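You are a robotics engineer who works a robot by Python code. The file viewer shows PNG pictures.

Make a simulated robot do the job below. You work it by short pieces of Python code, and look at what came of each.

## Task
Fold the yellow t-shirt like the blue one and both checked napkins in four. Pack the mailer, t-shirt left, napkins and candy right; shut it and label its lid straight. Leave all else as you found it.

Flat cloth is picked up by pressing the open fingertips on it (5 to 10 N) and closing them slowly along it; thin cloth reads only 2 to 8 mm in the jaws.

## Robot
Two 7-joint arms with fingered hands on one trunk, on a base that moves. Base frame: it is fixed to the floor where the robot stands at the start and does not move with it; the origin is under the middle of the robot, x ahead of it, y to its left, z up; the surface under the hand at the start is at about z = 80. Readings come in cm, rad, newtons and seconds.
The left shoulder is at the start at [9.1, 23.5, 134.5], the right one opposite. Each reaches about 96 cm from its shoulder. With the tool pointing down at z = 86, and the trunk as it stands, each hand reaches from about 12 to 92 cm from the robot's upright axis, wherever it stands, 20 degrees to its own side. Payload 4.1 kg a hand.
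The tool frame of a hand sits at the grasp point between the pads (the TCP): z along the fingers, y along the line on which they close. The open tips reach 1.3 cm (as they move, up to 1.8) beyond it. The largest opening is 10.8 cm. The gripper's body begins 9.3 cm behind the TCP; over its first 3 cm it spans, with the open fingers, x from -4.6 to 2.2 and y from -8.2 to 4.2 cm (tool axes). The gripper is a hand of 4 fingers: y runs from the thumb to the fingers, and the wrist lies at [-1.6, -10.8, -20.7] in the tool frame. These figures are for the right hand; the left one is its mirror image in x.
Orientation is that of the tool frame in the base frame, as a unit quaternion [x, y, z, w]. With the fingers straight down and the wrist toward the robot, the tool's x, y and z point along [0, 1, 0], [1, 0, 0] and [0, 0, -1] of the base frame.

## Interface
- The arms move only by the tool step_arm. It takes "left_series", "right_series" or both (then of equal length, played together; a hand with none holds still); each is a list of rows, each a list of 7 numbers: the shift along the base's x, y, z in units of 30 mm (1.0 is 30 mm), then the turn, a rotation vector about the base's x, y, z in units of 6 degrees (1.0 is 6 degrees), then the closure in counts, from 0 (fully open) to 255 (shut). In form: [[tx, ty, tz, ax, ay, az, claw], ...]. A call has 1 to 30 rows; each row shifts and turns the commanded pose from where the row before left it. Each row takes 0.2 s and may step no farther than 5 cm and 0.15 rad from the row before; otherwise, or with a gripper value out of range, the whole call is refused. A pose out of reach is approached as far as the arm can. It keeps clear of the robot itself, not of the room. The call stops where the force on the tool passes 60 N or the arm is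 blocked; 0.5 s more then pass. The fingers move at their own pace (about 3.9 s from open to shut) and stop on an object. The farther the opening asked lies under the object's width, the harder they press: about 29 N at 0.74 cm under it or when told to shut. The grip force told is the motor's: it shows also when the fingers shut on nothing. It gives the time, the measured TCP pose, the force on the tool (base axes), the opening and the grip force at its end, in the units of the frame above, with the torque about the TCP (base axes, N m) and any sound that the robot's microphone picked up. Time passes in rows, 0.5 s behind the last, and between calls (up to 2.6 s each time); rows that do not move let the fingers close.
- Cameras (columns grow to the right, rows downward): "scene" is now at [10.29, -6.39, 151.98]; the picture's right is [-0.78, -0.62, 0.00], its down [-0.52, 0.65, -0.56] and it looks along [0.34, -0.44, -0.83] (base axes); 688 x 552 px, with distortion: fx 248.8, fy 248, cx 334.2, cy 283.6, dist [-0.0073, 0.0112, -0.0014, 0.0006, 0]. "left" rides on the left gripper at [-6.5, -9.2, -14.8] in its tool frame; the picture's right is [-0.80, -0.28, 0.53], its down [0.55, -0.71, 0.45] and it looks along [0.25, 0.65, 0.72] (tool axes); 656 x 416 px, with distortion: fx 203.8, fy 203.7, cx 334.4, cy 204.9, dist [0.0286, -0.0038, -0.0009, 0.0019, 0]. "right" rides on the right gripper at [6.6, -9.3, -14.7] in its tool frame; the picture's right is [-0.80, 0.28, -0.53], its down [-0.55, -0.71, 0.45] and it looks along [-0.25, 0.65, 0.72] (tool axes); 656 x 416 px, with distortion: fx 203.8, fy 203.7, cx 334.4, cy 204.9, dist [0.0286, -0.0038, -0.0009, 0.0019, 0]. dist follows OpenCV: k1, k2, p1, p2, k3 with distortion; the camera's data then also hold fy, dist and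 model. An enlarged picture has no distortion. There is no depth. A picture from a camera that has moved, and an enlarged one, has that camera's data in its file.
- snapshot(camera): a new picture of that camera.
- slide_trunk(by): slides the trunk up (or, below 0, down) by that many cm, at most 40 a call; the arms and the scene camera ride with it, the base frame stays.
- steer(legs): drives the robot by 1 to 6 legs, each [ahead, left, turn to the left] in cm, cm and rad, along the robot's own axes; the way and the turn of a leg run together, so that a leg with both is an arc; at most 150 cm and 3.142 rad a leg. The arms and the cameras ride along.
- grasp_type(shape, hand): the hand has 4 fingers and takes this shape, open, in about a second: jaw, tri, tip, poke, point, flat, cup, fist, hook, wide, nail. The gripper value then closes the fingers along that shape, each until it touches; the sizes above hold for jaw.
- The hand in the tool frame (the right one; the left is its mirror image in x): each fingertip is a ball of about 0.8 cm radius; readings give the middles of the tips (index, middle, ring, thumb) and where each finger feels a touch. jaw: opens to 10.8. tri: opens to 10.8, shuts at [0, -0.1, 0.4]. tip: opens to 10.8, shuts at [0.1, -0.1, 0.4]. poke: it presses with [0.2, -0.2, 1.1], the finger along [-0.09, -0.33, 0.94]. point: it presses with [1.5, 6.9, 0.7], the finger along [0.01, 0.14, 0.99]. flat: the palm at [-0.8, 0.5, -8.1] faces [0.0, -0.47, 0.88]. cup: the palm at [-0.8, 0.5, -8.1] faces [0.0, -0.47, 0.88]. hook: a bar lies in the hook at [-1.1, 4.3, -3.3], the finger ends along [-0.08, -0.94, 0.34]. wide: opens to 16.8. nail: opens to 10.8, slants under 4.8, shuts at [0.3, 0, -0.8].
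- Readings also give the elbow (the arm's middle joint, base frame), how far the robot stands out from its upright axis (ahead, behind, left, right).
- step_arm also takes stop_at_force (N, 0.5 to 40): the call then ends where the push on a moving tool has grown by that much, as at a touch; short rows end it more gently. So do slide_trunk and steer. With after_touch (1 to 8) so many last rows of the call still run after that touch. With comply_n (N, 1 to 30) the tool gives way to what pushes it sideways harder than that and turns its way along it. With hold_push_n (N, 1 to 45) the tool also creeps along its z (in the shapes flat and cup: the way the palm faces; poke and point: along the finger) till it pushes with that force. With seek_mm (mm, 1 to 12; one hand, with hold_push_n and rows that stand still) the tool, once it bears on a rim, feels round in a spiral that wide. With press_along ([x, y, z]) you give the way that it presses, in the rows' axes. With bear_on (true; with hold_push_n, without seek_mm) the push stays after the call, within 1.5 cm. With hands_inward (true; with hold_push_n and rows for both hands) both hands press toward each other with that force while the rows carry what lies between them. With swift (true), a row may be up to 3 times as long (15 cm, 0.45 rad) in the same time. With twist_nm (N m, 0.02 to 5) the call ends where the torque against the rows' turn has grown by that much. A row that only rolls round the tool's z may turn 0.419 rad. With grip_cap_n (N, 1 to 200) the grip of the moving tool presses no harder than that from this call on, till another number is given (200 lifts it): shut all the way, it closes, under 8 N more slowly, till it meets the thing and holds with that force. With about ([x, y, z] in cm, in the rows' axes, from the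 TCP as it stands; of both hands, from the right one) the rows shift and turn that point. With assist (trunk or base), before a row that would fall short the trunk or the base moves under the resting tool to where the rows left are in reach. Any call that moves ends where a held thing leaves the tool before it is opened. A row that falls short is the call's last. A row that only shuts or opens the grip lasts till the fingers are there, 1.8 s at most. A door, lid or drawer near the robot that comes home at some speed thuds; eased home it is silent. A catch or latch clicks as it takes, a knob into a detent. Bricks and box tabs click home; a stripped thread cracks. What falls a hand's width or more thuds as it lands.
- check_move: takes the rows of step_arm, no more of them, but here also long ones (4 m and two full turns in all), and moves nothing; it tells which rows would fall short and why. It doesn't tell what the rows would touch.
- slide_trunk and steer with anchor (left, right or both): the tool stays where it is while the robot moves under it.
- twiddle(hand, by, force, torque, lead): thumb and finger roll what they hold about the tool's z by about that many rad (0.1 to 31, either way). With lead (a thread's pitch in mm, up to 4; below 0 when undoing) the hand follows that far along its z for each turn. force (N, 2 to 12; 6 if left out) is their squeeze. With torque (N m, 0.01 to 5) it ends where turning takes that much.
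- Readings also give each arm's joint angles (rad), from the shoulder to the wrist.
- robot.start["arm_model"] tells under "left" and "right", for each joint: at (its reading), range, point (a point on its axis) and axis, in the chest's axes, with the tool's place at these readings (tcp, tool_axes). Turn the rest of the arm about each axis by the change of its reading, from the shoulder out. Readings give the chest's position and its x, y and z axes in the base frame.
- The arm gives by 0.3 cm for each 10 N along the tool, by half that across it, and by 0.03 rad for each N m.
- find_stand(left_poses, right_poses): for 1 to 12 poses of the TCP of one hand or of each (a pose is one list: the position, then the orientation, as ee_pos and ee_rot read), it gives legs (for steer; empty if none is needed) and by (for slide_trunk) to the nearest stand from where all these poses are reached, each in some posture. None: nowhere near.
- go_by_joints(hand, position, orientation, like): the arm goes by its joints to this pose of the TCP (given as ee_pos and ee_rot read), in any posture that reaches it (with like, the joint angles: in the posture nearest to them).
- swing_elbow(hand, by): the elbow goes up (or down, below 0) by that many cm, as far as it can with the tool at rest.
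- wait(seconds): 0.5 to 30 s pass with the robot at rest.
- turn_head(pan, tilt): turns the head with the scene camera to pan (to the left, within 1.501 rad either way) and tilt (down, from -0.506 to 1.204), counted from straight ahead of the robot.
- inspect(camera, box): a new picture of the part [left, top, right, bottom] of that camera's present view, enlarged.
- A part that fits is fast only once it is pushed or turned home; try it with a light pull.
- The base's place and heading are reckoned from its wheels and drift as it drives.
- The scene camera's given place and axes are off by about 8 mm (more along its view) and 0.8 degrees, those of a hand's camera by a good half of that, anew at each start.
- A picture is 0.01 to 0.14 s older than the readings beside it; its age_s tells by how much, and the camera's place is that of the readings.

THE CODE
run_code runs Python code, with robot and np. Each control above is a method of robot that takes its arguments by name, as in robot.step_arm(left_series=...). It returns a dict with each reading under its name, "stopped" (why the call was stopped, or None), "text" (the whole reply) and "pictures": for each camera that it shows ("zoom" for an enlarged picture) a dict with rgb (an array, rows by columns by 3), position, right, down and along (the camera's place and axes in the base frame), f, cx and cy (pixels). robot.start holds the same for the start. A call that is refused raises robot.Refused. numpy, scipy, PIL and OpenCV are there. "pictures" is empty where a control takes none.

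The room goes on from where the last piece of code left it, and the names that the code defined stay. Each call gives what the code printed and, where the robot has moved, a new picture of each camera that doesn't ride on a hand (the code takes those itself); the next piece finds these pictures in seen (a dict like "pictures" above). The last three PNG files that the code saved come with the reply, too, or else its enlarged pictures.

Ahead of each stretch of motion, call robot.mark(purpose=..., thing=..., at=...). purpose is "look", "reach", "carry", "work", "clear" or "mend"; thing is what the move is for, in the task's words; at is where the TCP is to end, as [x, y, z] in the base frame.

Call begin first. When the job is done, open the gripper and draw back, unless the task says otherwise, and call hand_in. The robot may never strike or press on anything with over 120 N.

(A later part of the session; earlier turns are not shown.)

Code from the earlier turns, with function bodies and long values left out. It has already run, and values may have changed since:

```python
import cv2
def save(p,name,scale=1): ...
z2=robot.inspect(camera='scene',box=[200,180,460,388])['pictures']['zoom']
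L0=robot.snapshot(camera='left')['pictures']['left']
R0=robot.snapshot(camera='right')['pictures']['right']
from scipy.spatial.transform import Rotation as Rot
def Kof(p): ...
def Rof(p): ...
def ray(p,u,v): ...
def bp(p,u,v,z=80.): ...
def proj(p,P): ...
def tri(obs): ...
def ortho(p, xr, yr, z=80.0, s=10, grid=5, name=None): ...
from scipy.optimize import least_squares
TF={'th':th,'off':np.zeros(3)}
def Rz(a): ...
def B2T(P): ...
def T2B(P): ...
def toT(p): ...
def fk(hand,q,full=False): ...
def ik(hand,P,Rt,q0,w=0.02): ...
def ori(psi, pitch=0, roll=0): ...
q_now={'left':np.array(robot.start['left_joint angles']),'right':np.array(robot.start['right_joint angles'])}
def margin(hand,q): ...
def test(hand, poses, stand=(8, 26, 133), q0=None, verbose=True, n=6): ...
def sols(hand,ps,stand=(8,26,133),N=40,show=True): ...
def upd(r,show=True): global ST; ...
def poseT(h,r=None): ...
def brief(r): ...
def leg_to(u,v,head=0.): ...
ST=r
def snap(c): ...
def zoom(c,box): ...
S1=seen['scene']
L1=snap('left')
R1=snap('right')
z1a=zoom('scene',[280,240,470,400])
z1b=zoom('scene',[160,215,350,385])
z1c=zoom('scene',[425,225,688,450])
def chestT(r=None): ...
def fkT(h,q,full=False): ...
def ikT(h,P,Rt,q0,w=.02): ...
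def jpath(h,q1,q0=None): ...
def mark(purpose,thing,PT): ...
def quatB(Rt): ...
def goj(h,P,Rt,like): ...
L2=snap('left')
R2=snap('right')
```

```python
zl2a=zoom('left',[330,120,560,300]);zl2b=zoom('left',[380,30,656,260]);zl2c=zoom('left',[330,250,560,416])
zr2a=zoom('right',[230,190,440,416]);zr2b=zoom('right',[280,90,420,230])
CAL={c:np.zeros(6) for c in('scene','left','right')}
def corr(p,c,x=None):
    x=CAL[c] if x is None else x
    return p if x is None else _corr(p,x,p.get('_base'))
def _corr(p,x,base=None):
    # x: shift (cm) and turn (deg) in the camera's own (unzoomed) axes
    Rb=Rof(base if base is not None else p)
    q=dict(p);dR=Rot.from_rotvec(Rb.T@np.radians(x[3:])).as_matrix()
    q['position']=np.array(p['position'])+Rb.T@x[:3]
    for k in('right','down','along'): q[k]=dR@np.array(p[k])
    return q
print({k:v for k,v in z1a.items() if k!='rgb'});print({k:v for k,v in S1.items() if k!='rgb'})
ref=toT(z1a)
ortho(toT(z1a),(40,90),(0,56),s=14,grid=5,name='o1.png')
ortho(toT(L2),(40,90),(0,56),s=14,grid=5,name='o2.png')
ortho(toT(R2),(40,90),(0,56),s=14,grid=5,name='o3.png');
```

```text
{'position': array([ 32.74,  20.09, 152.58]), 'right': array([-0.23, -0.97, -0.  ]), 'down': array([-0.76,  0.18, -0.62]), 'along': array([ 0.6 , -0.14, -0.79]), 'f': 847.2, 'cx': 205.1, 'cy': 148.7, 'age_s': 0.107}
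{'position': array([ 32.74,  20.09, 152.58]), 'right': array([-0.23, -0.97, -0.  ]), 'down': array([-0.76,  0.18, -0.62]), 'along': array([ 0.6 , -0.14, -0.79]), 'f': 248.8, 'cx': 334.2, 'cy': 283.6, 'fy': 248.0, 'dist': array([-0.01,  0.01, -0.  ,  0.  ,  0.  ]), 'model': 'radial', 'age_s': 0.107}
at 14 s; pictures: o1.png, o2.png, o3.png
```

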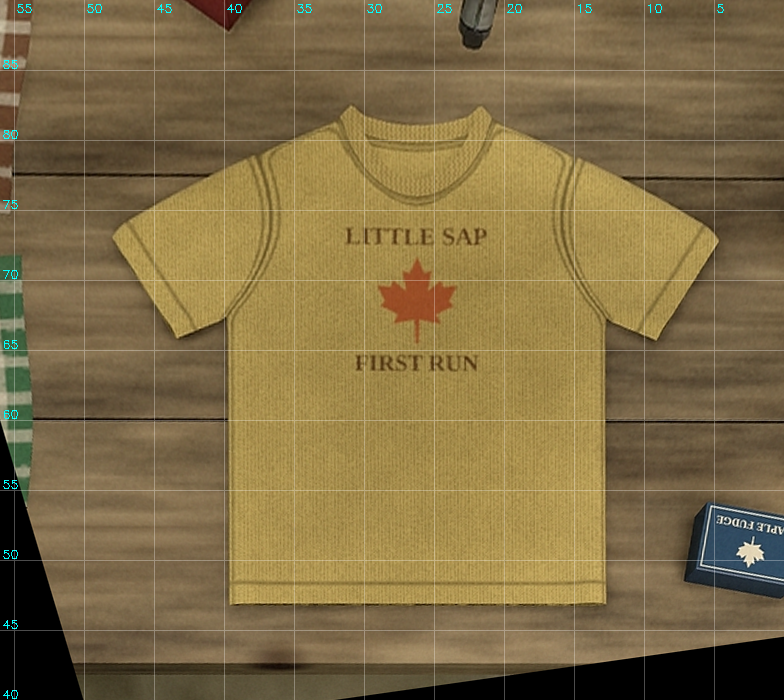

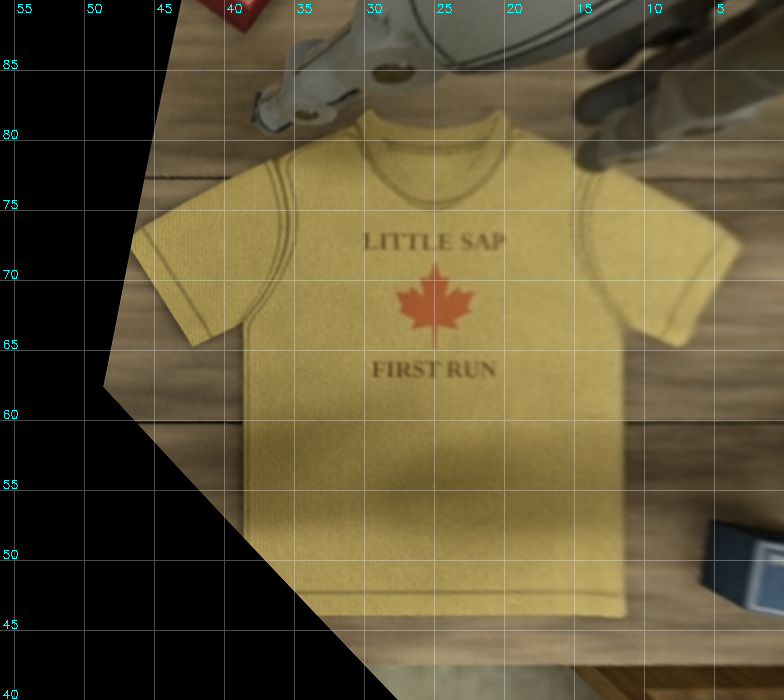

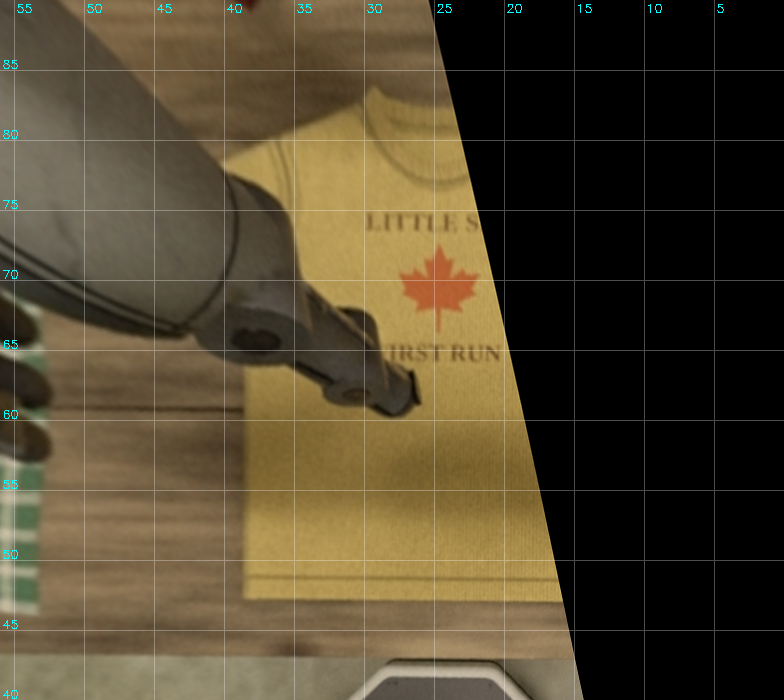

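```python
def C_(p,c): return toT(_corr(p,CAL[c]))
def patch(p,u,v,half,z=80.2,s=12):
    im=ortho(p,(u-half,u+half),(v-half,v+half),z=z,s=s,grid=0).astype(np.float32)
    return im
def feat(im):
    g=np.log(im+8);g=cv2.GaussianBlur(g,(0,0),1.5);return (g-cv2.GaussianBlur(g,(0,0),14)).astype(np.float32)
def match(pref,p,u,v,half=2.,srch=2.5,z=80.2,s=12):
    A=feat(patch(pref,u,v,half+srch,z,s));B0=patch(p,u,v,half+srch,z,s);B=feat(B0)
    k=int(round(srch*s));A=A[k:-k,k:-k]
    if (B0.sum(2)==0).mean()>.3: return None
    m=cv2.matchTemplate(B,A,cv2.TM_CCOEFF_NORMED);i,j=np.unravel_index(m.argmax(),m.shape)
    if min(i,j)<1 or i>m.shape[0]-2 or j>m.shape[1]-2: return None
    di=.5*(m[i-1,j]-m[i+1,j])/(m[i-1,j]-2*m[i,j]+m[i+1,j]);dj=.5*(m[i,j-1]-m[i,j+1])/(m[i,j-1]-2*m[i,j]+m[i,j+1])
    return np.array([u-(i+di-k)/s,v-(j+dj-k)/s,z]),m[i,j]
PTS=[(47,39.6),(47,12.8),(66,43.3),(66,9.2),(73,47.5),(73,5.3),(82,31),(82,21.5),(68.5,26.2),(73,29.5),(73,23),(64,29),(64,23.5),(78.5,37.5),(78.5,15),(67.5,39.6),(67.5,12.8),(60,39.6),(60,12.8),(76,26.2)]
PTS2=[(45.5,54.3),(45,80.5),(72,54.6),(71.5,80.3),(75,55.5),(75.5,82)]
views=[('scene',1,z1a),('scene',1,z1b),('scene',0,z2),('scene',0,robot.start['pictures']['scene']),('left',0,L0),('left',1,L1),('left',1,L2),('right',0,R0),('right',1,R1),('right',1,R2),('right',1,zr2b),('left',1,zl2b),('left',1,zl2c),('right',1,zr2a)]
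OBS=[]
for k,(u,v) in enumerate(PTS+PTS2):
    pr=toT(z1a if k<len(PTS) else z1b)
    for vi,(c,st,p) in enumerate(views):
        pt=toT(p);uv=proj(pt,[u,v,80.2])[0];H,W=p['rgb'].shape[:2]
        if not(5<uv[0]<W-5 and 5<uv[1]<H-5): continue
        m=match(pr,pt,u,v)
        if m and m[1]>.8: OBS.append((k,vi,proj(pt,m[0])[0],m[0],m[1]))
for vi in range(len(views)): print(vi,views[vi][:2],[(o[0],tuple((o[3][:2]-(PTS+PTS2)[o[0]]).round(1).tolist())) for o in OBS if o[1]==vi])
```

```text
0 ('scene', 1) [(0, (0.0, -0.0)), (1, (0.0, 0.0)), (2, (0.0, -0.0)), (3, (0.0, 0.0)), (4, (0.0, 0.0)), (5, (-0.0, 0.0)), (6, (0.0, 0.0)), (7, (0.0, -0.0)), (8, (-0.0, -0.0)), (9, (-0.0, 0.0)), (10, (-0.0, -0.0)), (11, (0.0, 0.0)), (12, (0.0, 0.0)), (13, (-0.0, -0.0)), (14, (-0.0, 0.0)), (15, (-0.0, 0.0)), (16, (-0.0, -0.0)), (17, (0.0, 0.0)), (18, (0.0, -0.0)), (19, (-0.0, -0.0)), (22, (-0.0, -0.0)), (24, (-0.0, -0.0))]
1 ('scene', 1) [(0, (0.0, 0.0)), (2, (-0.0, 0.0)), (4, (0.0, -0.0)), (13, (0.0, 0.0)), (15, (0.0, 0.0)), (17, (0.0, 0.0)), (20, (0.0, 0.0)), (21, (-0.0, -0.0)), (22, (0.0, 0.0)), (23, (0.0, -0.0)), (24, (0.0, 0.0)), (25, (-0.0, 0.0))]
2 ('scene', 0) [(0, (-0.5, -0.1)), (1, (-0.4, -0.2)), (2, (-0.7, 0.1)), (3, (-0.5, -0.1)), (4, (-0.7, 0.0)), (5, (-0.5, -0.1)), (6, (-0.6, -0.0)), (8, (-0.6, -0.1)), (9, (-0.6, -0.0)), (11, (-0.6, -0.1)), (12, (-0.5, -0.1)), (13, (-0.7, 0.0)), (14, (-0.6, -0.1)), (15, (-0.6, -0.1)), (16, (-0.5, -0.1)), (17, (-0.6, -0.1)), (18, (-0.6, -0.2)), (19, (-0.6, 0.0)), (20, (-0.6, -0.1)), (21, (-0.7, -0.0)), (22, (-0.7, -0.1)), (23, (-0.8, -0.0)), (24, (-0.7, -0.1))]
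3 ('scene', 0) [(0, (0.6, 0.1)), (1, (0.7, -0.3)), (2, (0.9, 0.3)), (3, (1.0, -0.2)), (4, (1.1, 0.4)), (5, (1.2, -0.5)), (6, (1.4, 0.1)), (7, (1.5, -0.1)), (8, (1.1, -0.0)), (9, (1.2, 0.1)), (11, (1.0, -0.0)), (12, (1.0, -0.1)), (13, (1.3, 0.3)), (14, (1.4, -0.1)), (15, (0.9, 0.3)), (16, (0.9, -0.3)), (17, (0.9, 0.1)), (18, (0.9, -0.3)), (20, (0.6, 0.0)), (22, (1.0, 0.3)), (24, (1.1, 0.3))]
4 ('left', 0) [(3, (-0.5, -1.7)), (5, (-0.3, -1.8)), (6, (-0.3, -1.6)), (7, (-0.3, -1.6)), (8, (-0.4, -1.5)), (9, (-0.4, -1.5)), (10, (-0.4, -1.6)), (12, (-0.5, -1.6)), (13, (-0.4, -1.5)), (14, (-0.2, -1.6)), (16, (-0.4, -1.7)), (18, (-0.3, -1.7)), (19, (-0.4, -1.5))]
5 ('left', 1) [(3, (-0.6, -1.7)), (4, (-0.6, -1.2)), (5, (-0.4, -1.8)), (6, (-0.3, -1.5)), (7, (-0.3, -1.6)), (8, (-0.5, -1.4)), (9, (-0.5, -1.4)), (10, (-0.5, -1.5)), (12, (-0.5, -1.4)), (14, (-0.4, -1.6)), (15, (-0.5, -1.4)), (16, (-0.5, -1.6)), (19, (-0.5, -1.4)), (22, (-0.4, -1.6)), (24, (-0.5, -1.6))]
6 ('left', 1) [(1, (-0.7, -1.3)), (2, (-0.4, -1.1)), (5, (-0.3, -1.5)), (7, (-0.2, -1.2)), (8, (-0.3, -1.2)), (9, (-0.3, -1.2)), (10, (-0.3, -1.2)), (11, (-0.3, -1.1)), (12, (-0.3, -1.2)), (13, (-0.2, -1.2)), (15, (-0.3, -1.1)), (16, (-0.4, -1.2)), (17, (-0.0, -1.0)), (18, (0.0, -1.2)), (19, (-0.3, -1.1))]
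7 ('right', 0) [(5, (0.5, -2.0)), (14, (0.7, -1.7)), (16, (0.3, -1.8)), (18, (0.4, -1.9))]
8 ('right', 1) [(5, (0.2, -1.9)), (14, (0.3, -1.8)), (16, (-0.0, -1.8)), (18, (-0.0, -1.7))]
9 ('right', 1) [(0, (0.4, -1.1)), (6, (1.2, -1.6)), (8, (0.8, -1.6)), (9, (1.0, -1.6)), (13, (1.2, -1.4)), (17, (0.7, -1.2)), (20, (0.7, -1.1))]
10 ('right', 1) [(20, (0.8, -1.1))]
11 ('left', 1) [(1, (-0.7, -1.2)), (5, (-0.3, -1.4)), (7, (-0.2, -1.2)), (8, (-0.3, -1.1)), (10, (-0.3, -1.1)), (11, (-0.3, -1.1)), (12, (-0.3, -1.1)), (16, (-0.3, -1.1)), (18, (0.0, -1.1)), (19, (-0.3, -1.2))]
12 ('left', 1) [(13, (-0.2, -1.1)), (15, (-0.3, -1.1))]
13 ('right', 1) [(0, (0.4, -1.1)), (6, (1.3, -1.7)), (8, (0.9, -1.6)), (9, (1.0, -1.6)), (13, (1.2, -1.4)), (17, (0.8, -1.2))]
at 14 s; pictures: none, as the robot has not moved
```

```python
ALLP=np.array([(u,v,80.2) for u,v in PTS+PTS2]);nP=len(ALLP)
cams=['scene','left','right']
def shiftp(p,d):
    q=dict(p);M=Rz(np.radians(d[2]));c=np.array([10,29,0.])
    q['position']=M@(p['position']-c)+c+np.array([d[0],d[1],0])
    for k in('right','down','along'): q[k]=M@p[k]
    return q
def resid(x):
    cal={c:x[6*i:6*i+6] for i,c in enumerate(cams)};d=x[18:21];z0=x[21];P=x[22:].reshape(nP,3)
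    V=[]
    for c,st,p in views:
        q=toT(_corr(p,cal[c]));V.append(shiftp(q,d) if st==0 else q)
    res=[]
    for k,vi,uv,_,sc in OBS:
        if k in(17,18): continue
        res+=list((proj(V[vi],P[k])[0]-uv)/V[vi]['f']*250/.5)
    res+=list(cal['scene']/np.array([.5,.5,.8,.5,.5,.5]))+list(cal['left']/np.array([.28,.28,.4,.28,.28,.28]))+list(cal['right']/np.array([.28,.28,.4,.28,.28,.28]))
    res+=list(d/np.array([1,1,1]))+[(z0-80.2)/.5]+list((P[:,2]-z0)/.1)+list((P[:,:2]-ALLP[:,:2]).ravel()/20)
    return np.array(res)
s=least_squares(resid,np.r_[np.zeros(21),80.2,ALLP.ravel()],loss='soft_l1')
x=s.x;print(np.sqrt(np.mean(s.fun**2)))
cov=np.linalg.inv(s.jac.T@s.jac);sd=np.sqrt(np.diag(cov))
for i,c in enumerate(cams): CAL[c]=x[6*i:6*i+6];print(c,CAL[c],sd[6*i:6*i+6])
print('drift',x[18:21],'z',x[21],sd[21]);print(x[22:].reshape(nP,3)[[0,1,4,5,6,7,8]],sd[22+24:22+27])
DR0=x[18:21]
ortho(C_(z1a,'scene'),(40,90),(0,56),z=x[21],s=18,grid=5,name='o1.png');
```

```text
0.37477817527270263
scene [ 0.17  0.28 -0.24  0.08  0.75 -0.12] [0.18 0.27 0.22 0.15 0.11 0.06]
left [-0.14 -0.11  0.14  0.14 -0.13  0.07] [0.16 0.14 0.19 0.13 0.16 0.1 ]
right [-0.42 -0.15  0.18  0.37 -0.29 -0.05] [0.2  0.18 0.19 0.19 0.22 0.07]
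drift [ 0.04  0.39 -0.31] z 80.46745465583318 0.2472190896074452
[[46.77 38.38 80.5 ]
 [46.63 11.61 80.59]
 [72.72 46.13 80.55]
 [72.82  3.78 80.47]
 [81.9  29.59 80.43]
 [81.88 20.06 80.44]
 [68.31 24.87 80.46]] [0.04 0.03 0.25]
at 14 s; pictures: o1.png
```

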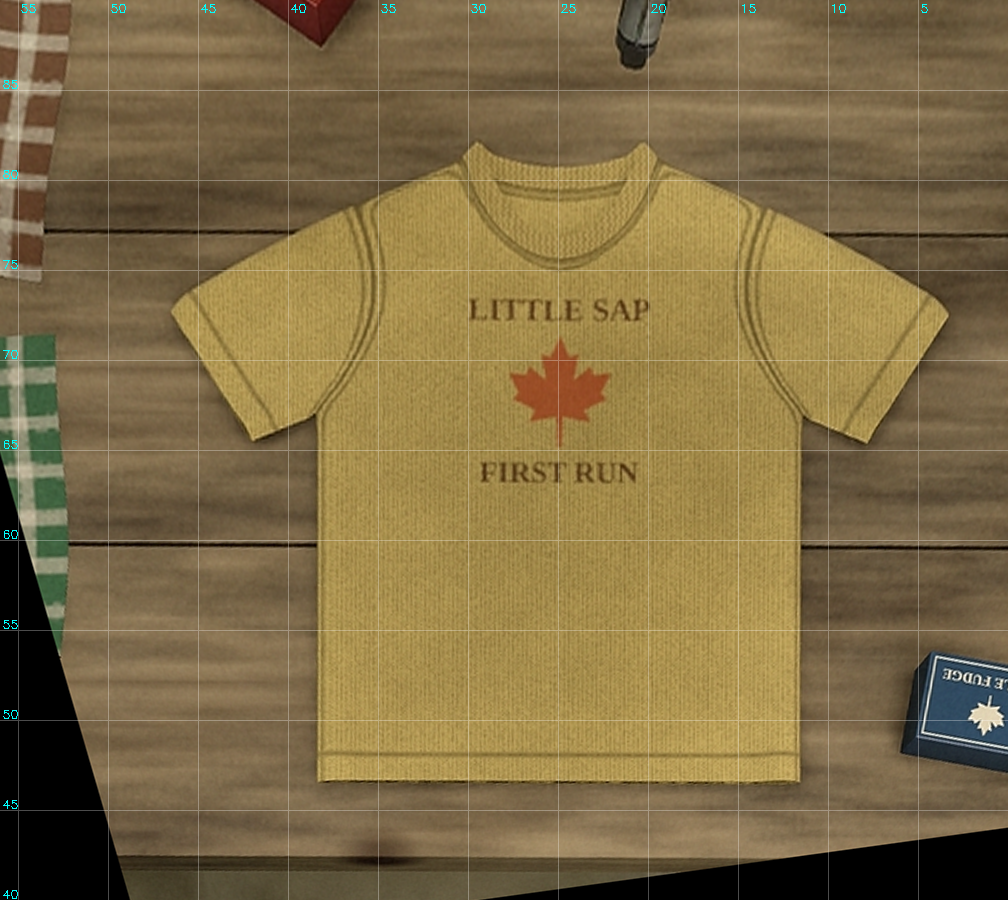

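```python
from scipy.interpolate import PchipInterpolator
from scipy.spatial.transform import Slerp
CL={'left':0.,'right':0.}
def path(h,wps,n,ease=True,start=None):
    # wps: list of (t in 0..1, P, R or None, closure or None); gives n poses
    P0,R0_=start if start is not None else poseT(h)
    ts=[0.];Ps=[P0];Rs=[R0_];cs=[CL[h]]
    for w in wps:
        t,P,Rm,c=(list(w)+[None,None])[:4]
        ts.append(t);Ps.append(Ps[-1] if P is None else np.array(P,float));Rs.append(Rs[-1] if Rm is None else Rm);cs.append(cs[-1] if c is None else c)
    s=np.arange(1,n+1)/n
    se=s
    if ease: se=.5*s+.5*(.5-.5*np.cos(np.pi*s))
    Pi=PchipInterpolator(ts,np.array(Ps))(se) if len(ts)>2 else P0+np.outer(se,Ps[1]-P0)
    Ri=Slerp(ts,Rot.from_matrix(np.array(Rs)))(np.clip(se,0,1)).as_matrix()
    ci=np.interp(s,ts,cs)
    return [(Pi[i],Ri[i],ci[i]) for i in range(n)]
def rows(h,poses,start=None):
    P,Rm=start if start is not None else poseT(h);M=Rz(TF['th']);out=[]
    for Pn,Rn,c in poses:
        d=M@(Pn-P)/3;a=M@Rot.from_matrix(Rn@Rm.T).as_rotvec()/np.radians(6)
        out.append([float(x) for x in d]+[float(x) for x in a]+[int(round(c))]);P,Rm=Pn,Rn
    return out
def play(L=None,R=None,check=False,show=True,**kw):
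    a={}
    if L is not None: a['left_series']=rows('left',L) if isinstance(L[0],tuple) else L
    if R is not None: a['right_series']=rows('right',R) if isinstance(R[0],tuple) else R
    if check:
        r=robot.check_move(**a);print(r['text']);return r
    r=robot.step_arm(**a,**kw)
    for h in('left','right'):
        if h+'_series' in a: CL[h]=a[h+'_series'][-1][6]
    return upd(r,show)
def move(L=None,R=None,n=10,ease=True,**kw):
    return play(path('left',L,n,ease) if L else None,path('right',R,n,ease) if R else None,**kw)
def still(c,n): return [[0,0,0,0,0,0,int(round(x))] for x in (np.linspace(c[0],c[1],n+1)[1:] if np.ndim(c) else [c]*n)]
def tips(): 
    for h in('left','right'): print(h,ST[h+'_opening'],ST[h+'_fingertips'])
mark('reach','yellow t-shirt',[74,32.4,83])
move(L=[(1,[74,32.4,83],ori(-90),145)],R=[(1,[51.5,32.4,83],ori(90),145)],n=12)
tips()
save(snap('left'),'l.png',1.5);save(snap('right'),'r.png',1.5)
```

```text
t 17.6 stopped: None | robot [19.64, 24.23, -0.383] chest z 133.06
  left T [73.98 32.37 83.05] y [-0.01 -1.   -0.  ] z [ 0.  0. -1.] F [-0.66 -0.79 -0.3 ] open 4.63 grip 0.0 
      q [ 1.03  0.5  -1.46  0.9  -1.    0.78  1.74] elbow [ 52.  63. 117.]
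  right T [51.44 32.39 82.98] y [ 0.01  1.   -0.  ] z [-0. -0. -1.] F [0.32 0.02 1.  ] open 4.78 grip 0.0 
      q [ 1.    0.64 -1.76  1.99  0.66 -0.55  0.32] elbow [ 49. -10. 117.]
  * left joints allow a turn about the tool's z of: [0.698, -0.524]
  * right joints allow a turn about the tool's z of: [2.443, -0.349]
left 4.63 [[-0.77, 3.1, 0.41], [1.02, 3.11, 0.36], [2.77, 3.13, 0.06], [0.31, -3.14, 0.31]]
right 4.78 [[0.88, 3.13, 0.44], [-1.01, 3.1, 0.4], [-2.71, 3.26, 0.02], [-0.34, -3.16, 0.32]]
at 18 s; pictures: scene, l.png, r.png
```

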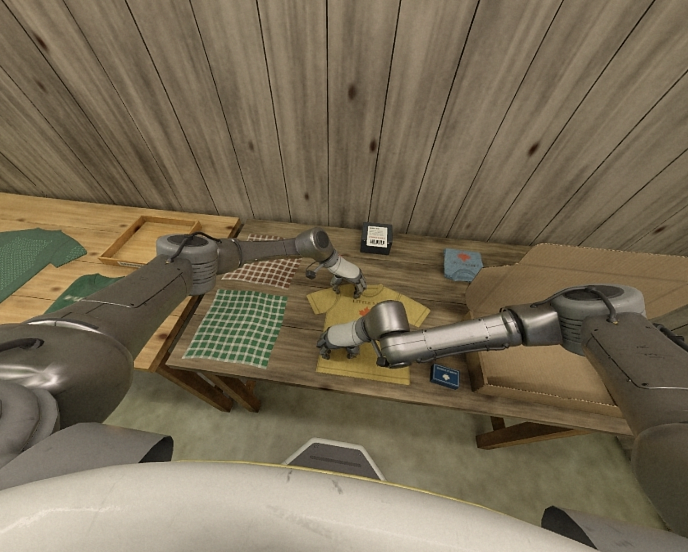

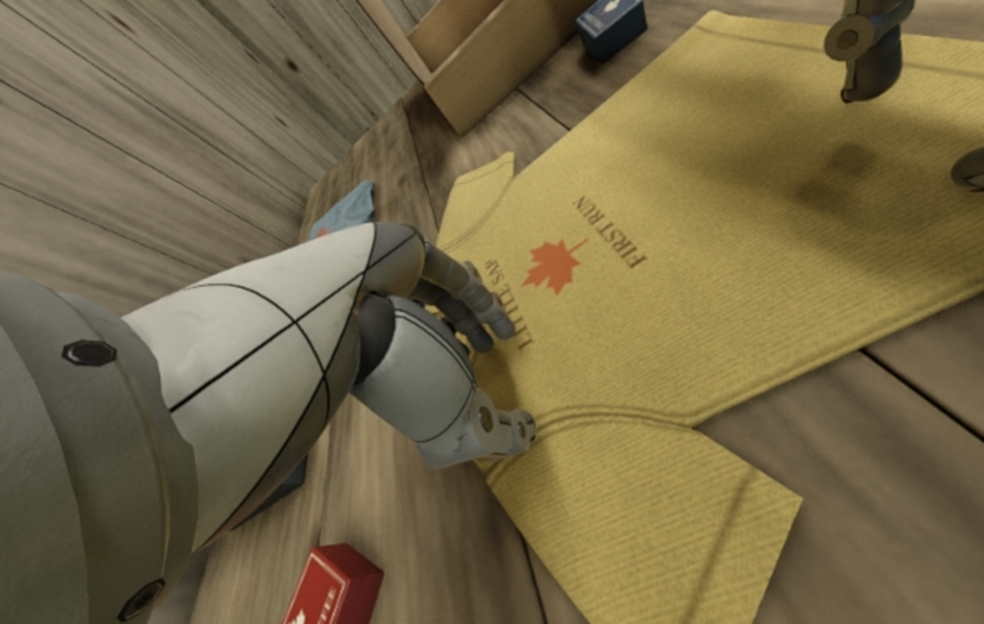

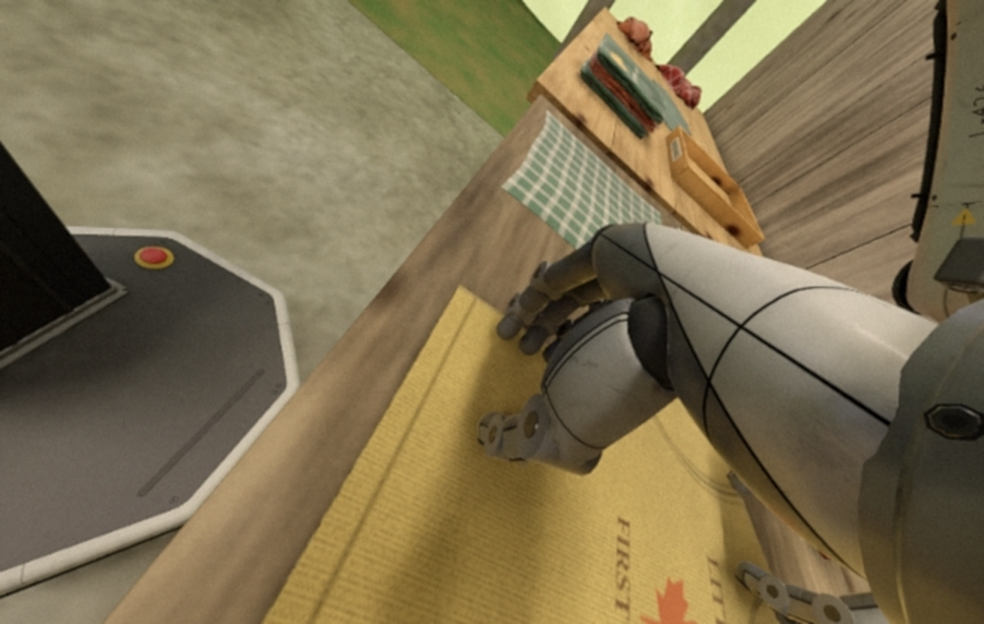

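```python
mark('work','yellow t-shirt',[74,32.4,81.3])
r=play(still(145,8),still(145,8),hold_push_n=7)
tips()
Fz=[r[h+'_ft_force'][2] for h in('left','right')]
if min(Fz)>4:
    rr=still((145,255),14)+still(255,3)
    r=play(rr,rr,hold_push_n=7);tips()
save(zoom('left',[270,170,420,330]),'l.png',1);save(zoom('right',[270,170,420,330]),'r.png',1);save(zoom('scene',[290,250,440,400]),'s.png',1)
```

```text
t 19.7 stopped: None | robot [19.64, 24.23, -0.383] chest z 133.08
  left T [74.04 32.27 81.36] y [-0.01 -1.    0.  ] z [ 0. -0. -1.] F [-1.57  0.46  7.1 ] open 4.71 grip 0.1 
      q [ 1.    0.46 -1.45  0.83 -0.98  0.79  1.68] elbow [ 51.  62. 116.]
  right T [51.43 32.49 81.4 ] y [0.01 1.   0.  ] z [-0.  0. -1.] F [ 0.53 -0.54  4.3 ] open 4.78 grip 0.1 
      q [ 0.98  0.62 -1.77  1.94  0.65 -0.52  0.3 ] elbow [ 49.  -9. 116.]
  * left joints allow a turn about the tool's z of: [0.524, -0.524]
  * right joints allow a turn about the tool's z of: [2.443, -0.349]
left 4.71 [[-0.71, 3.08, 0.41], [1.02, 3.11, 0.36], [2.77, 3.13, 0.06], [0.29, -3.17, 0.31]]
right 4.78 [[0.88, 3.13, 0.44], [-1.01, 3.1, 0.4], [-2.71, 3.26, 0.02], [-0.34, -3.16, 0.32]]
t 27.6 stopped: None | robot [19.64, 24.23, -0.383] chest z 133.08
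  left T [74.17 32.19 81.34] y [-0.01 -1.    0.01] z [ 0.   -0.01 -1.  ] F [0.77 0.51 9.9 ] open 0.47 grip 29.4 
      q [ 1.    0.46 -1.45  0.82 -0.98  0.79  1.68] elbow [ 51.  62. 116.]
  right T [51.45 32.47 81.35] y [0.01 1.   0.01] z [-0.    0.01 -1.  ] F [1.48 0.9  8.1 ] open 0.62 grip 29.0 
      q [ 0.98  0.62 -1.77  1.94  0.66 -0.52  0.3 ] elbow [ 49.  -9. 116.]
  * left joints allow a turn about the tool's z of: [0.524, -0.524]
  * right joints allow a turn about the tool's z of: [2.443, -0.349]
left 0.47 [[-0.76, 1.1, 0.43], [0.88, 0.82, 0.31], [2.79, 0.63, 0.06], [-0.2, -0.42, 0.18]]
right 0.62 [[0.7, 1.17, 0.39], [-1.05, 0.96, 0.09], [-2.65, 0.76, -0.03], [0.28, -0.28, -0.08]]
at 28 s; pictures: scene, l.png, r.png, s.png
```

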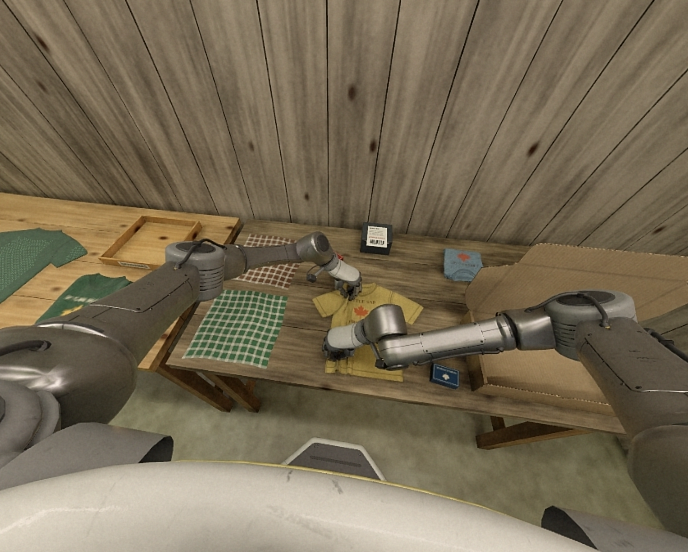

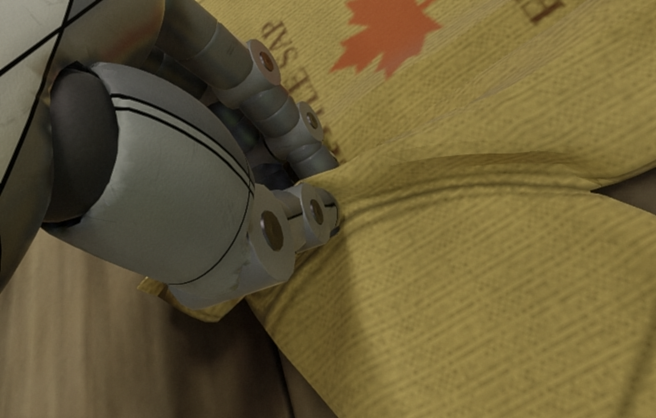

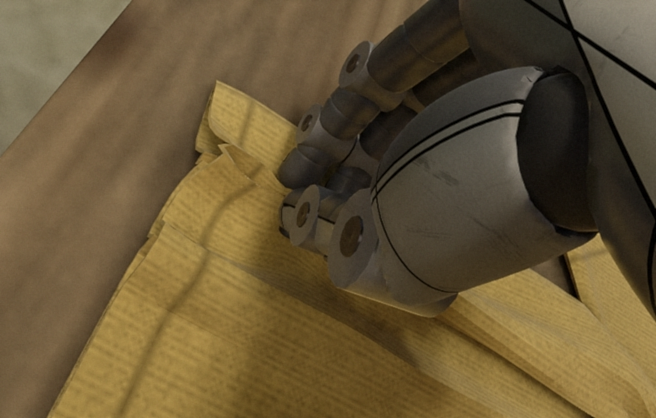

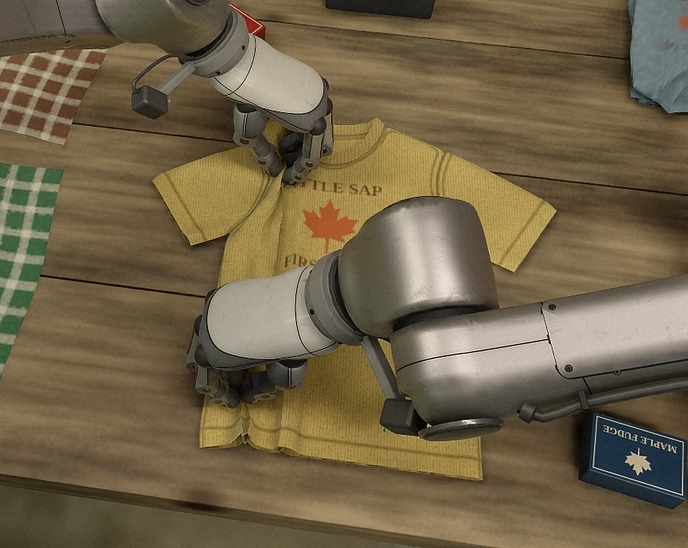

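```python
mark('work','yellow t-shirt',[74.1,33,97])
move(L=[(1,[74.1,33,97],ori(-90),255)],R=[(1,[51.4,33,97],ori(90),255)],n=12)
def look(box=[250,200,480,400],hands=True):
    global Ls,Rs,Zs
    Zs=zoom('scene',box)
    if hands:
        Ls=snap('left');Rs=snap('right');save(Ls,'l.png',1.5);save(Rs,'r.png',1.5)
    save(Zs,'s.png',1.3)
look()
```

```text
t 31.1 stopped: None | robot [19.64, 24.23, -0.383] chest z 133.06
  left T [73.9  33.13 96.58] y [ 0. -1.  0.] z [-0.01 -0.   -1.  ] F [-1.87  0.13 -2.1 ] open 0.34 grip 29.0 
      q [ 1.21  0.69 -1.47  1.2  -1.02  0.83  2.  ] elbow [ 53.  68. 126.]
  right T [51.39 32.91 96.72] y [-0.    1.   -0.01] z [-0.   -0.01 -1.  ] F [ 1.5   1.12 -0.1 ] open 0.52 grip 29.4 
      q [ 1.23  0.74 -1.68  2.26  0.84 -0.68  0.41] elbow [ 52. -11. 127.]
  * left joints allow a turn about the tool's z of: [6.283, -0.524]
  * right joints allow a turn about the tool's z of: [1.571, -0.349]
at 31 s; pictures: scene, l.png, r.png, s.png
```

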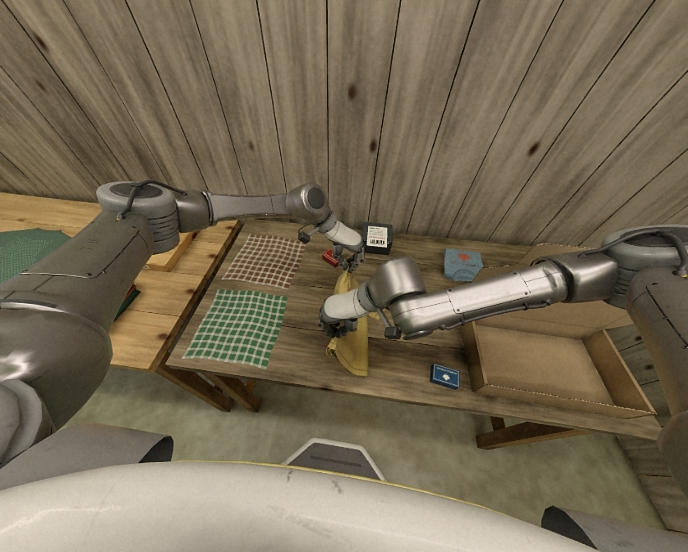

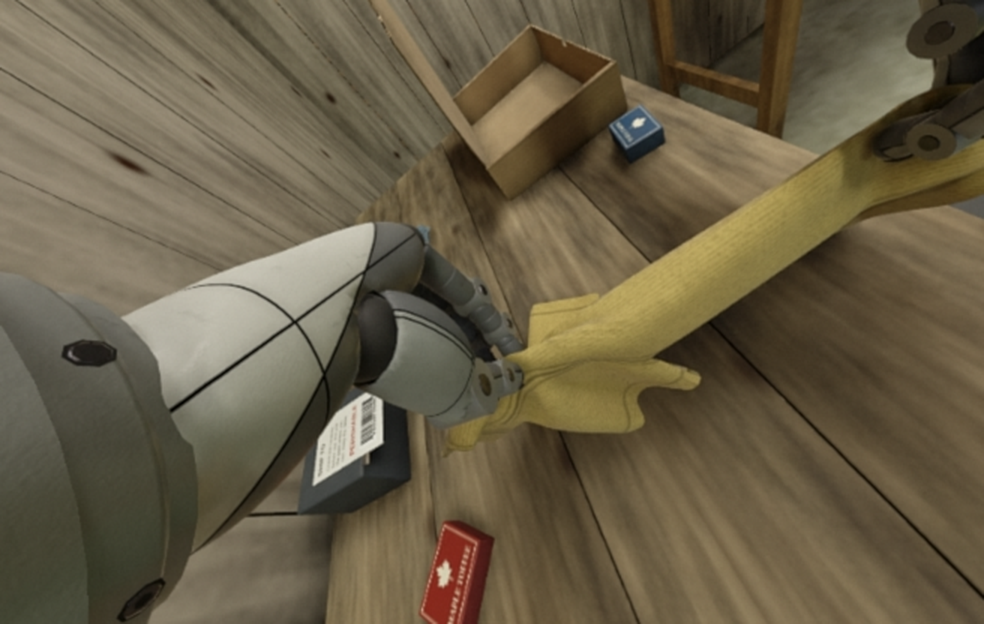

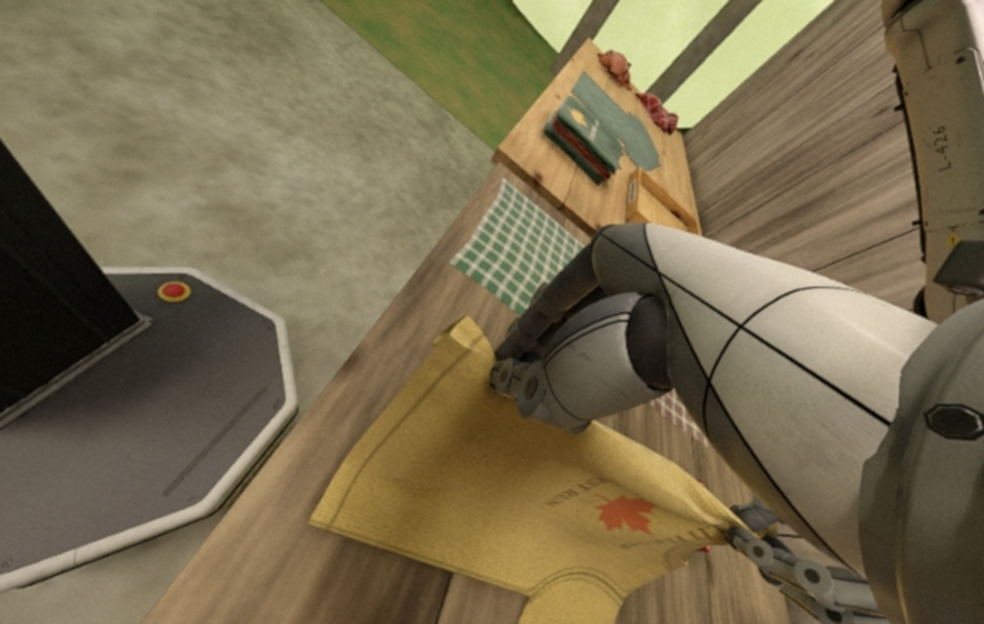

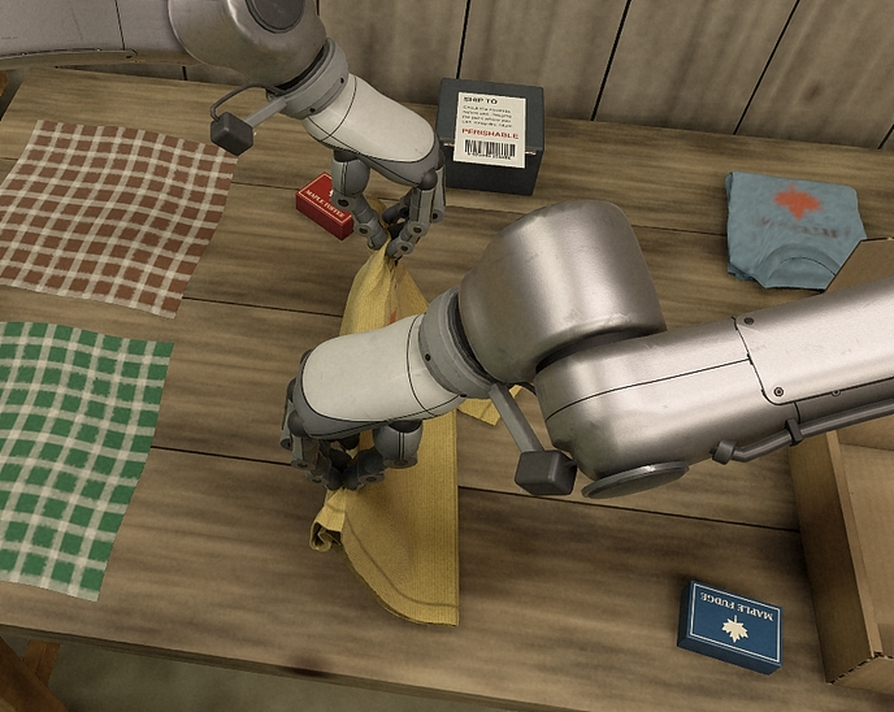

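```python
save(zoom('left',[280,160,500,320]),'l.png',1.3);save(zoom('right',[190,190,520,416]),'r.png',1.3);save(zoom('scene',[315,325,385,385]),'s.png',1)
```

```text
at 32 s; pictures: l.png, r.png, s.png
```

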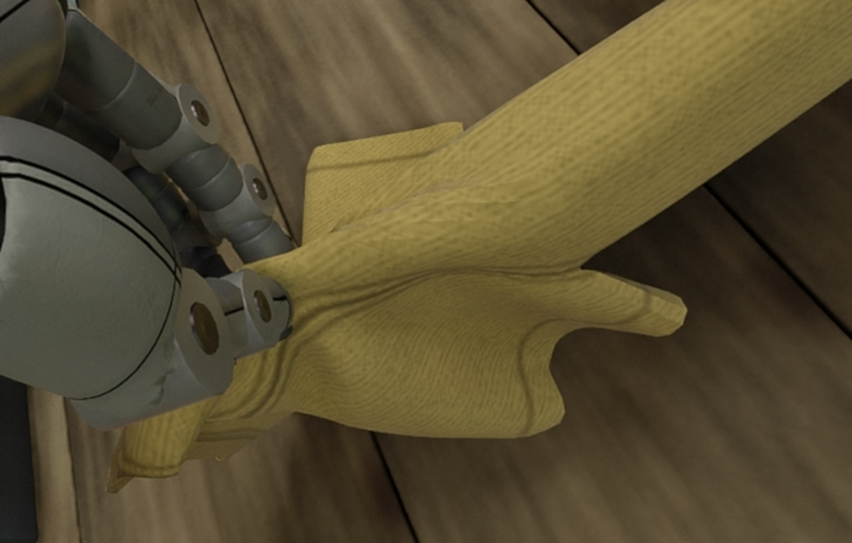

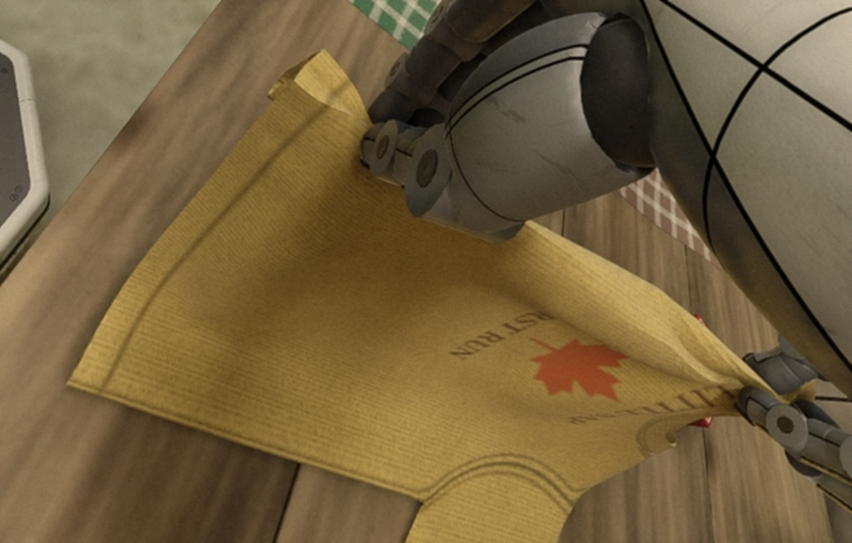

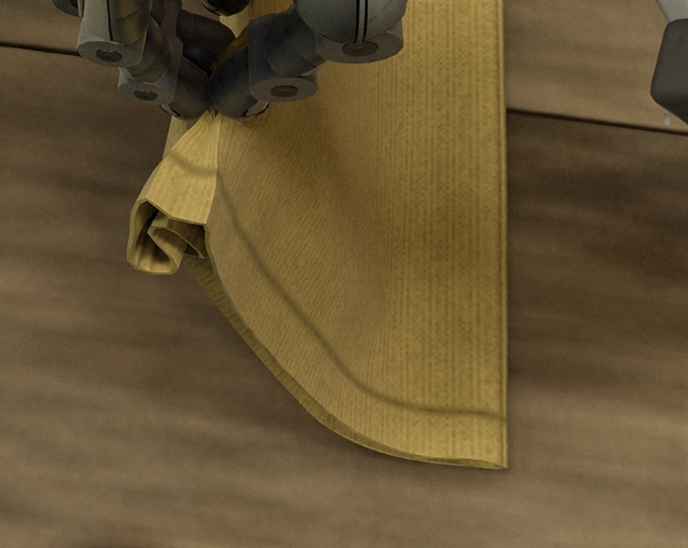

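```python
def both(wps,n,**kw):
    # wps: (t,v,z[,tilt]) for the two hands in line along u
    L=[(w[0],[74.1,w[1],w[2]],ori(-90,w[3] if len(w)>3 else 0),255) for w in wps]
    R=[(w[0],[51.4,w[1],w[2]],ori(90,-(w[3] if len(w)>3 else 0)),255) for w in wps]
    return move(L=L,R=R,n=n,**kw)
wp=[(.33,36.5,108.6),(.45,34.5,108.2),(.62,29,103.5),(.85,22,97),(1,18.5,95)]
both(wp,30,check=True)
mark('work','yellow t-shirt',[74.1,18.5,95])
both(wp,30)
look()
```

```text
every row is in reach
left fingertips at the last pose, as now bent (base frame): [[74.6, -10.3, 94.5], [76.4, -10.8, 94.6], [78.1, -11.1, 94.9], [75.8, -9.2, 94.8]]
right fingertips at the last pose, as now bent (base frame): [[54.7, 0.0, 94.5], [55.8, -1.0, 94.6], [57.3, -1.8, 94.9], [54.4, -1.4, 94.9]]
t 38.9 stopped: None | robot [19.64, 24.23, -0.383] chest z 133.14
  left T [74.15 18.46 94.89] y [-0. -1. -0.] z [ 0.  0. -1.] F [-0.53  0.54 -0.3 ] open 0.34 grip 29.0 
      q [ 1.29  0.36 -1.52  0.95 -1.04  0.78  2.09] elbow [ 56.  55. 124.]
  right T [51.43 18.44 94.83] y [-0.  1. -0.] z [-0. -0. -1.] F [ 0.83 -0.21 -0.6 ] open 0.52 grip 28.2 
      q [ 1.2   1.1  -1.79  2.35  0.96 -0.48  0.07] elbow [ 45. -22. 131.]
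  * left joints allow a turn about the tool's z of: [0.698, -0.524]
  * right joints allow a turn about the tool's z of: [1.745, -0.175]
at 39 s; pictures: scene, l.png, r.png, s.png
```

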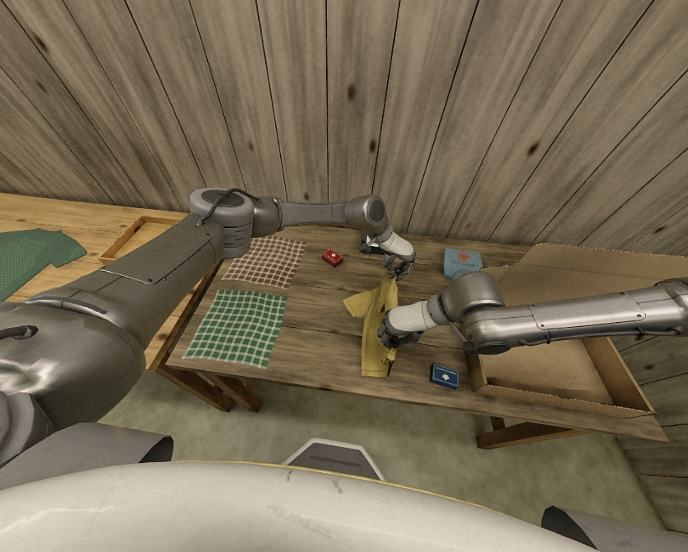

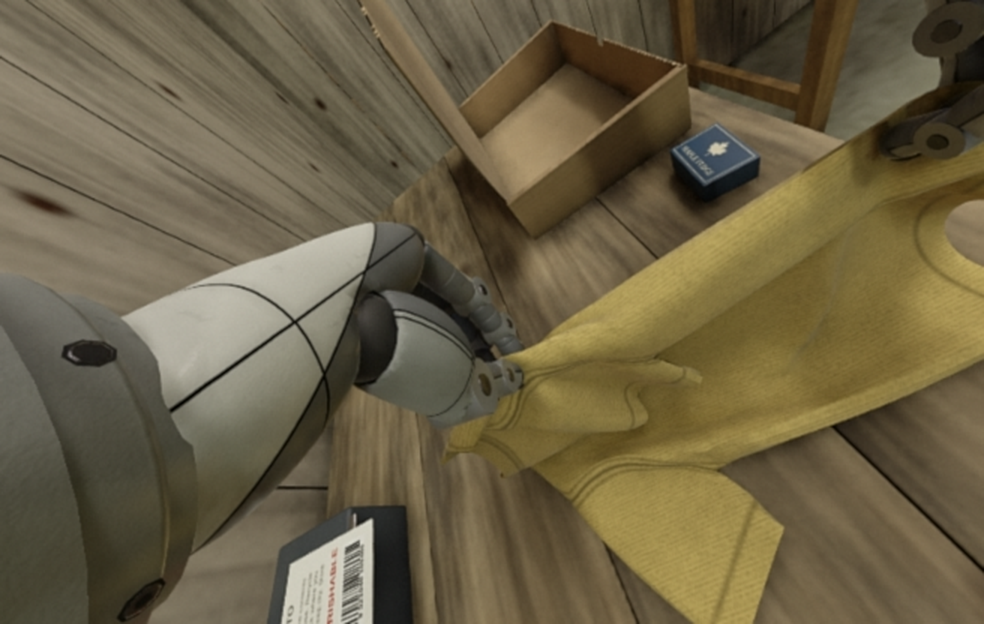

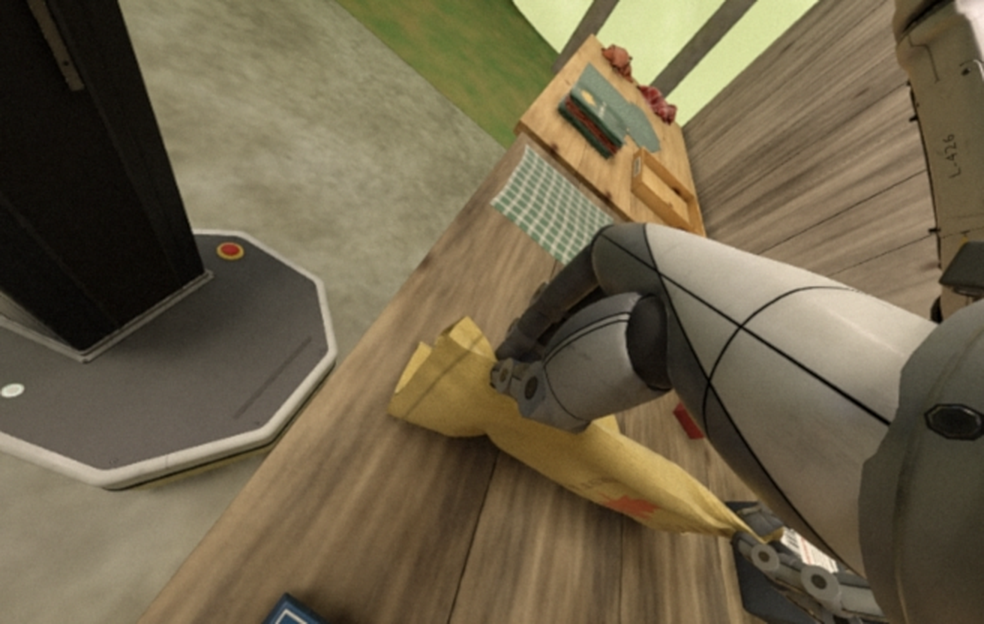

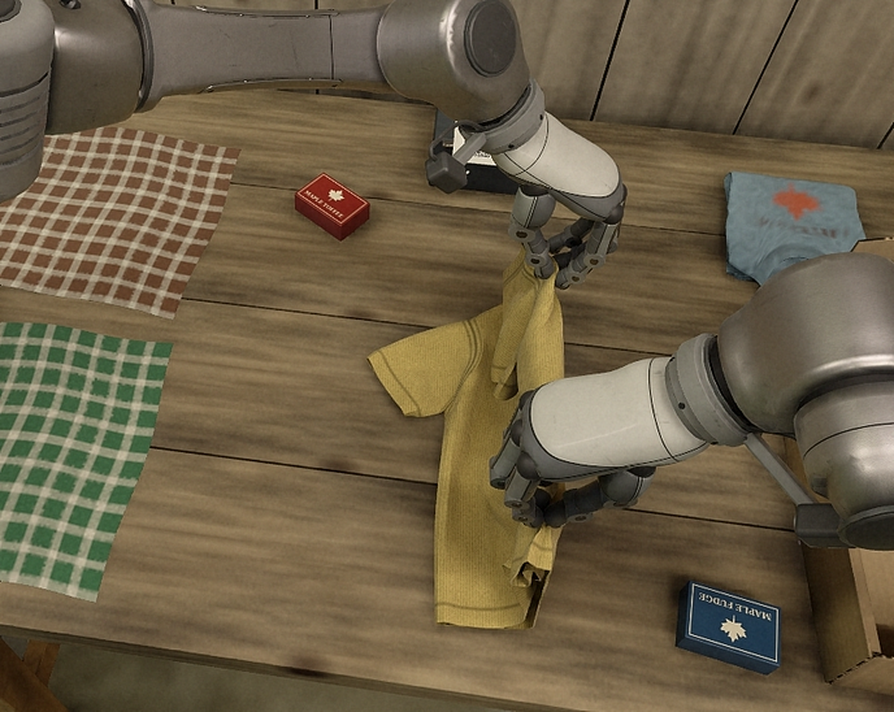

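```python
ortho(C_(Zs,'scene'),(42,88),(8,46),z=80.45,s=18,grid=2,name='o1.png')
ortho(C_(Ls,'left'),(42,88),(8,46),z=80.45,s=18,grid=2,name='o2.png')
save(zoom('scene',[345,325,415,385]),'s.png',1)
```

```text
at 39 s; pictures: o1.png, o2.png, s.png
```

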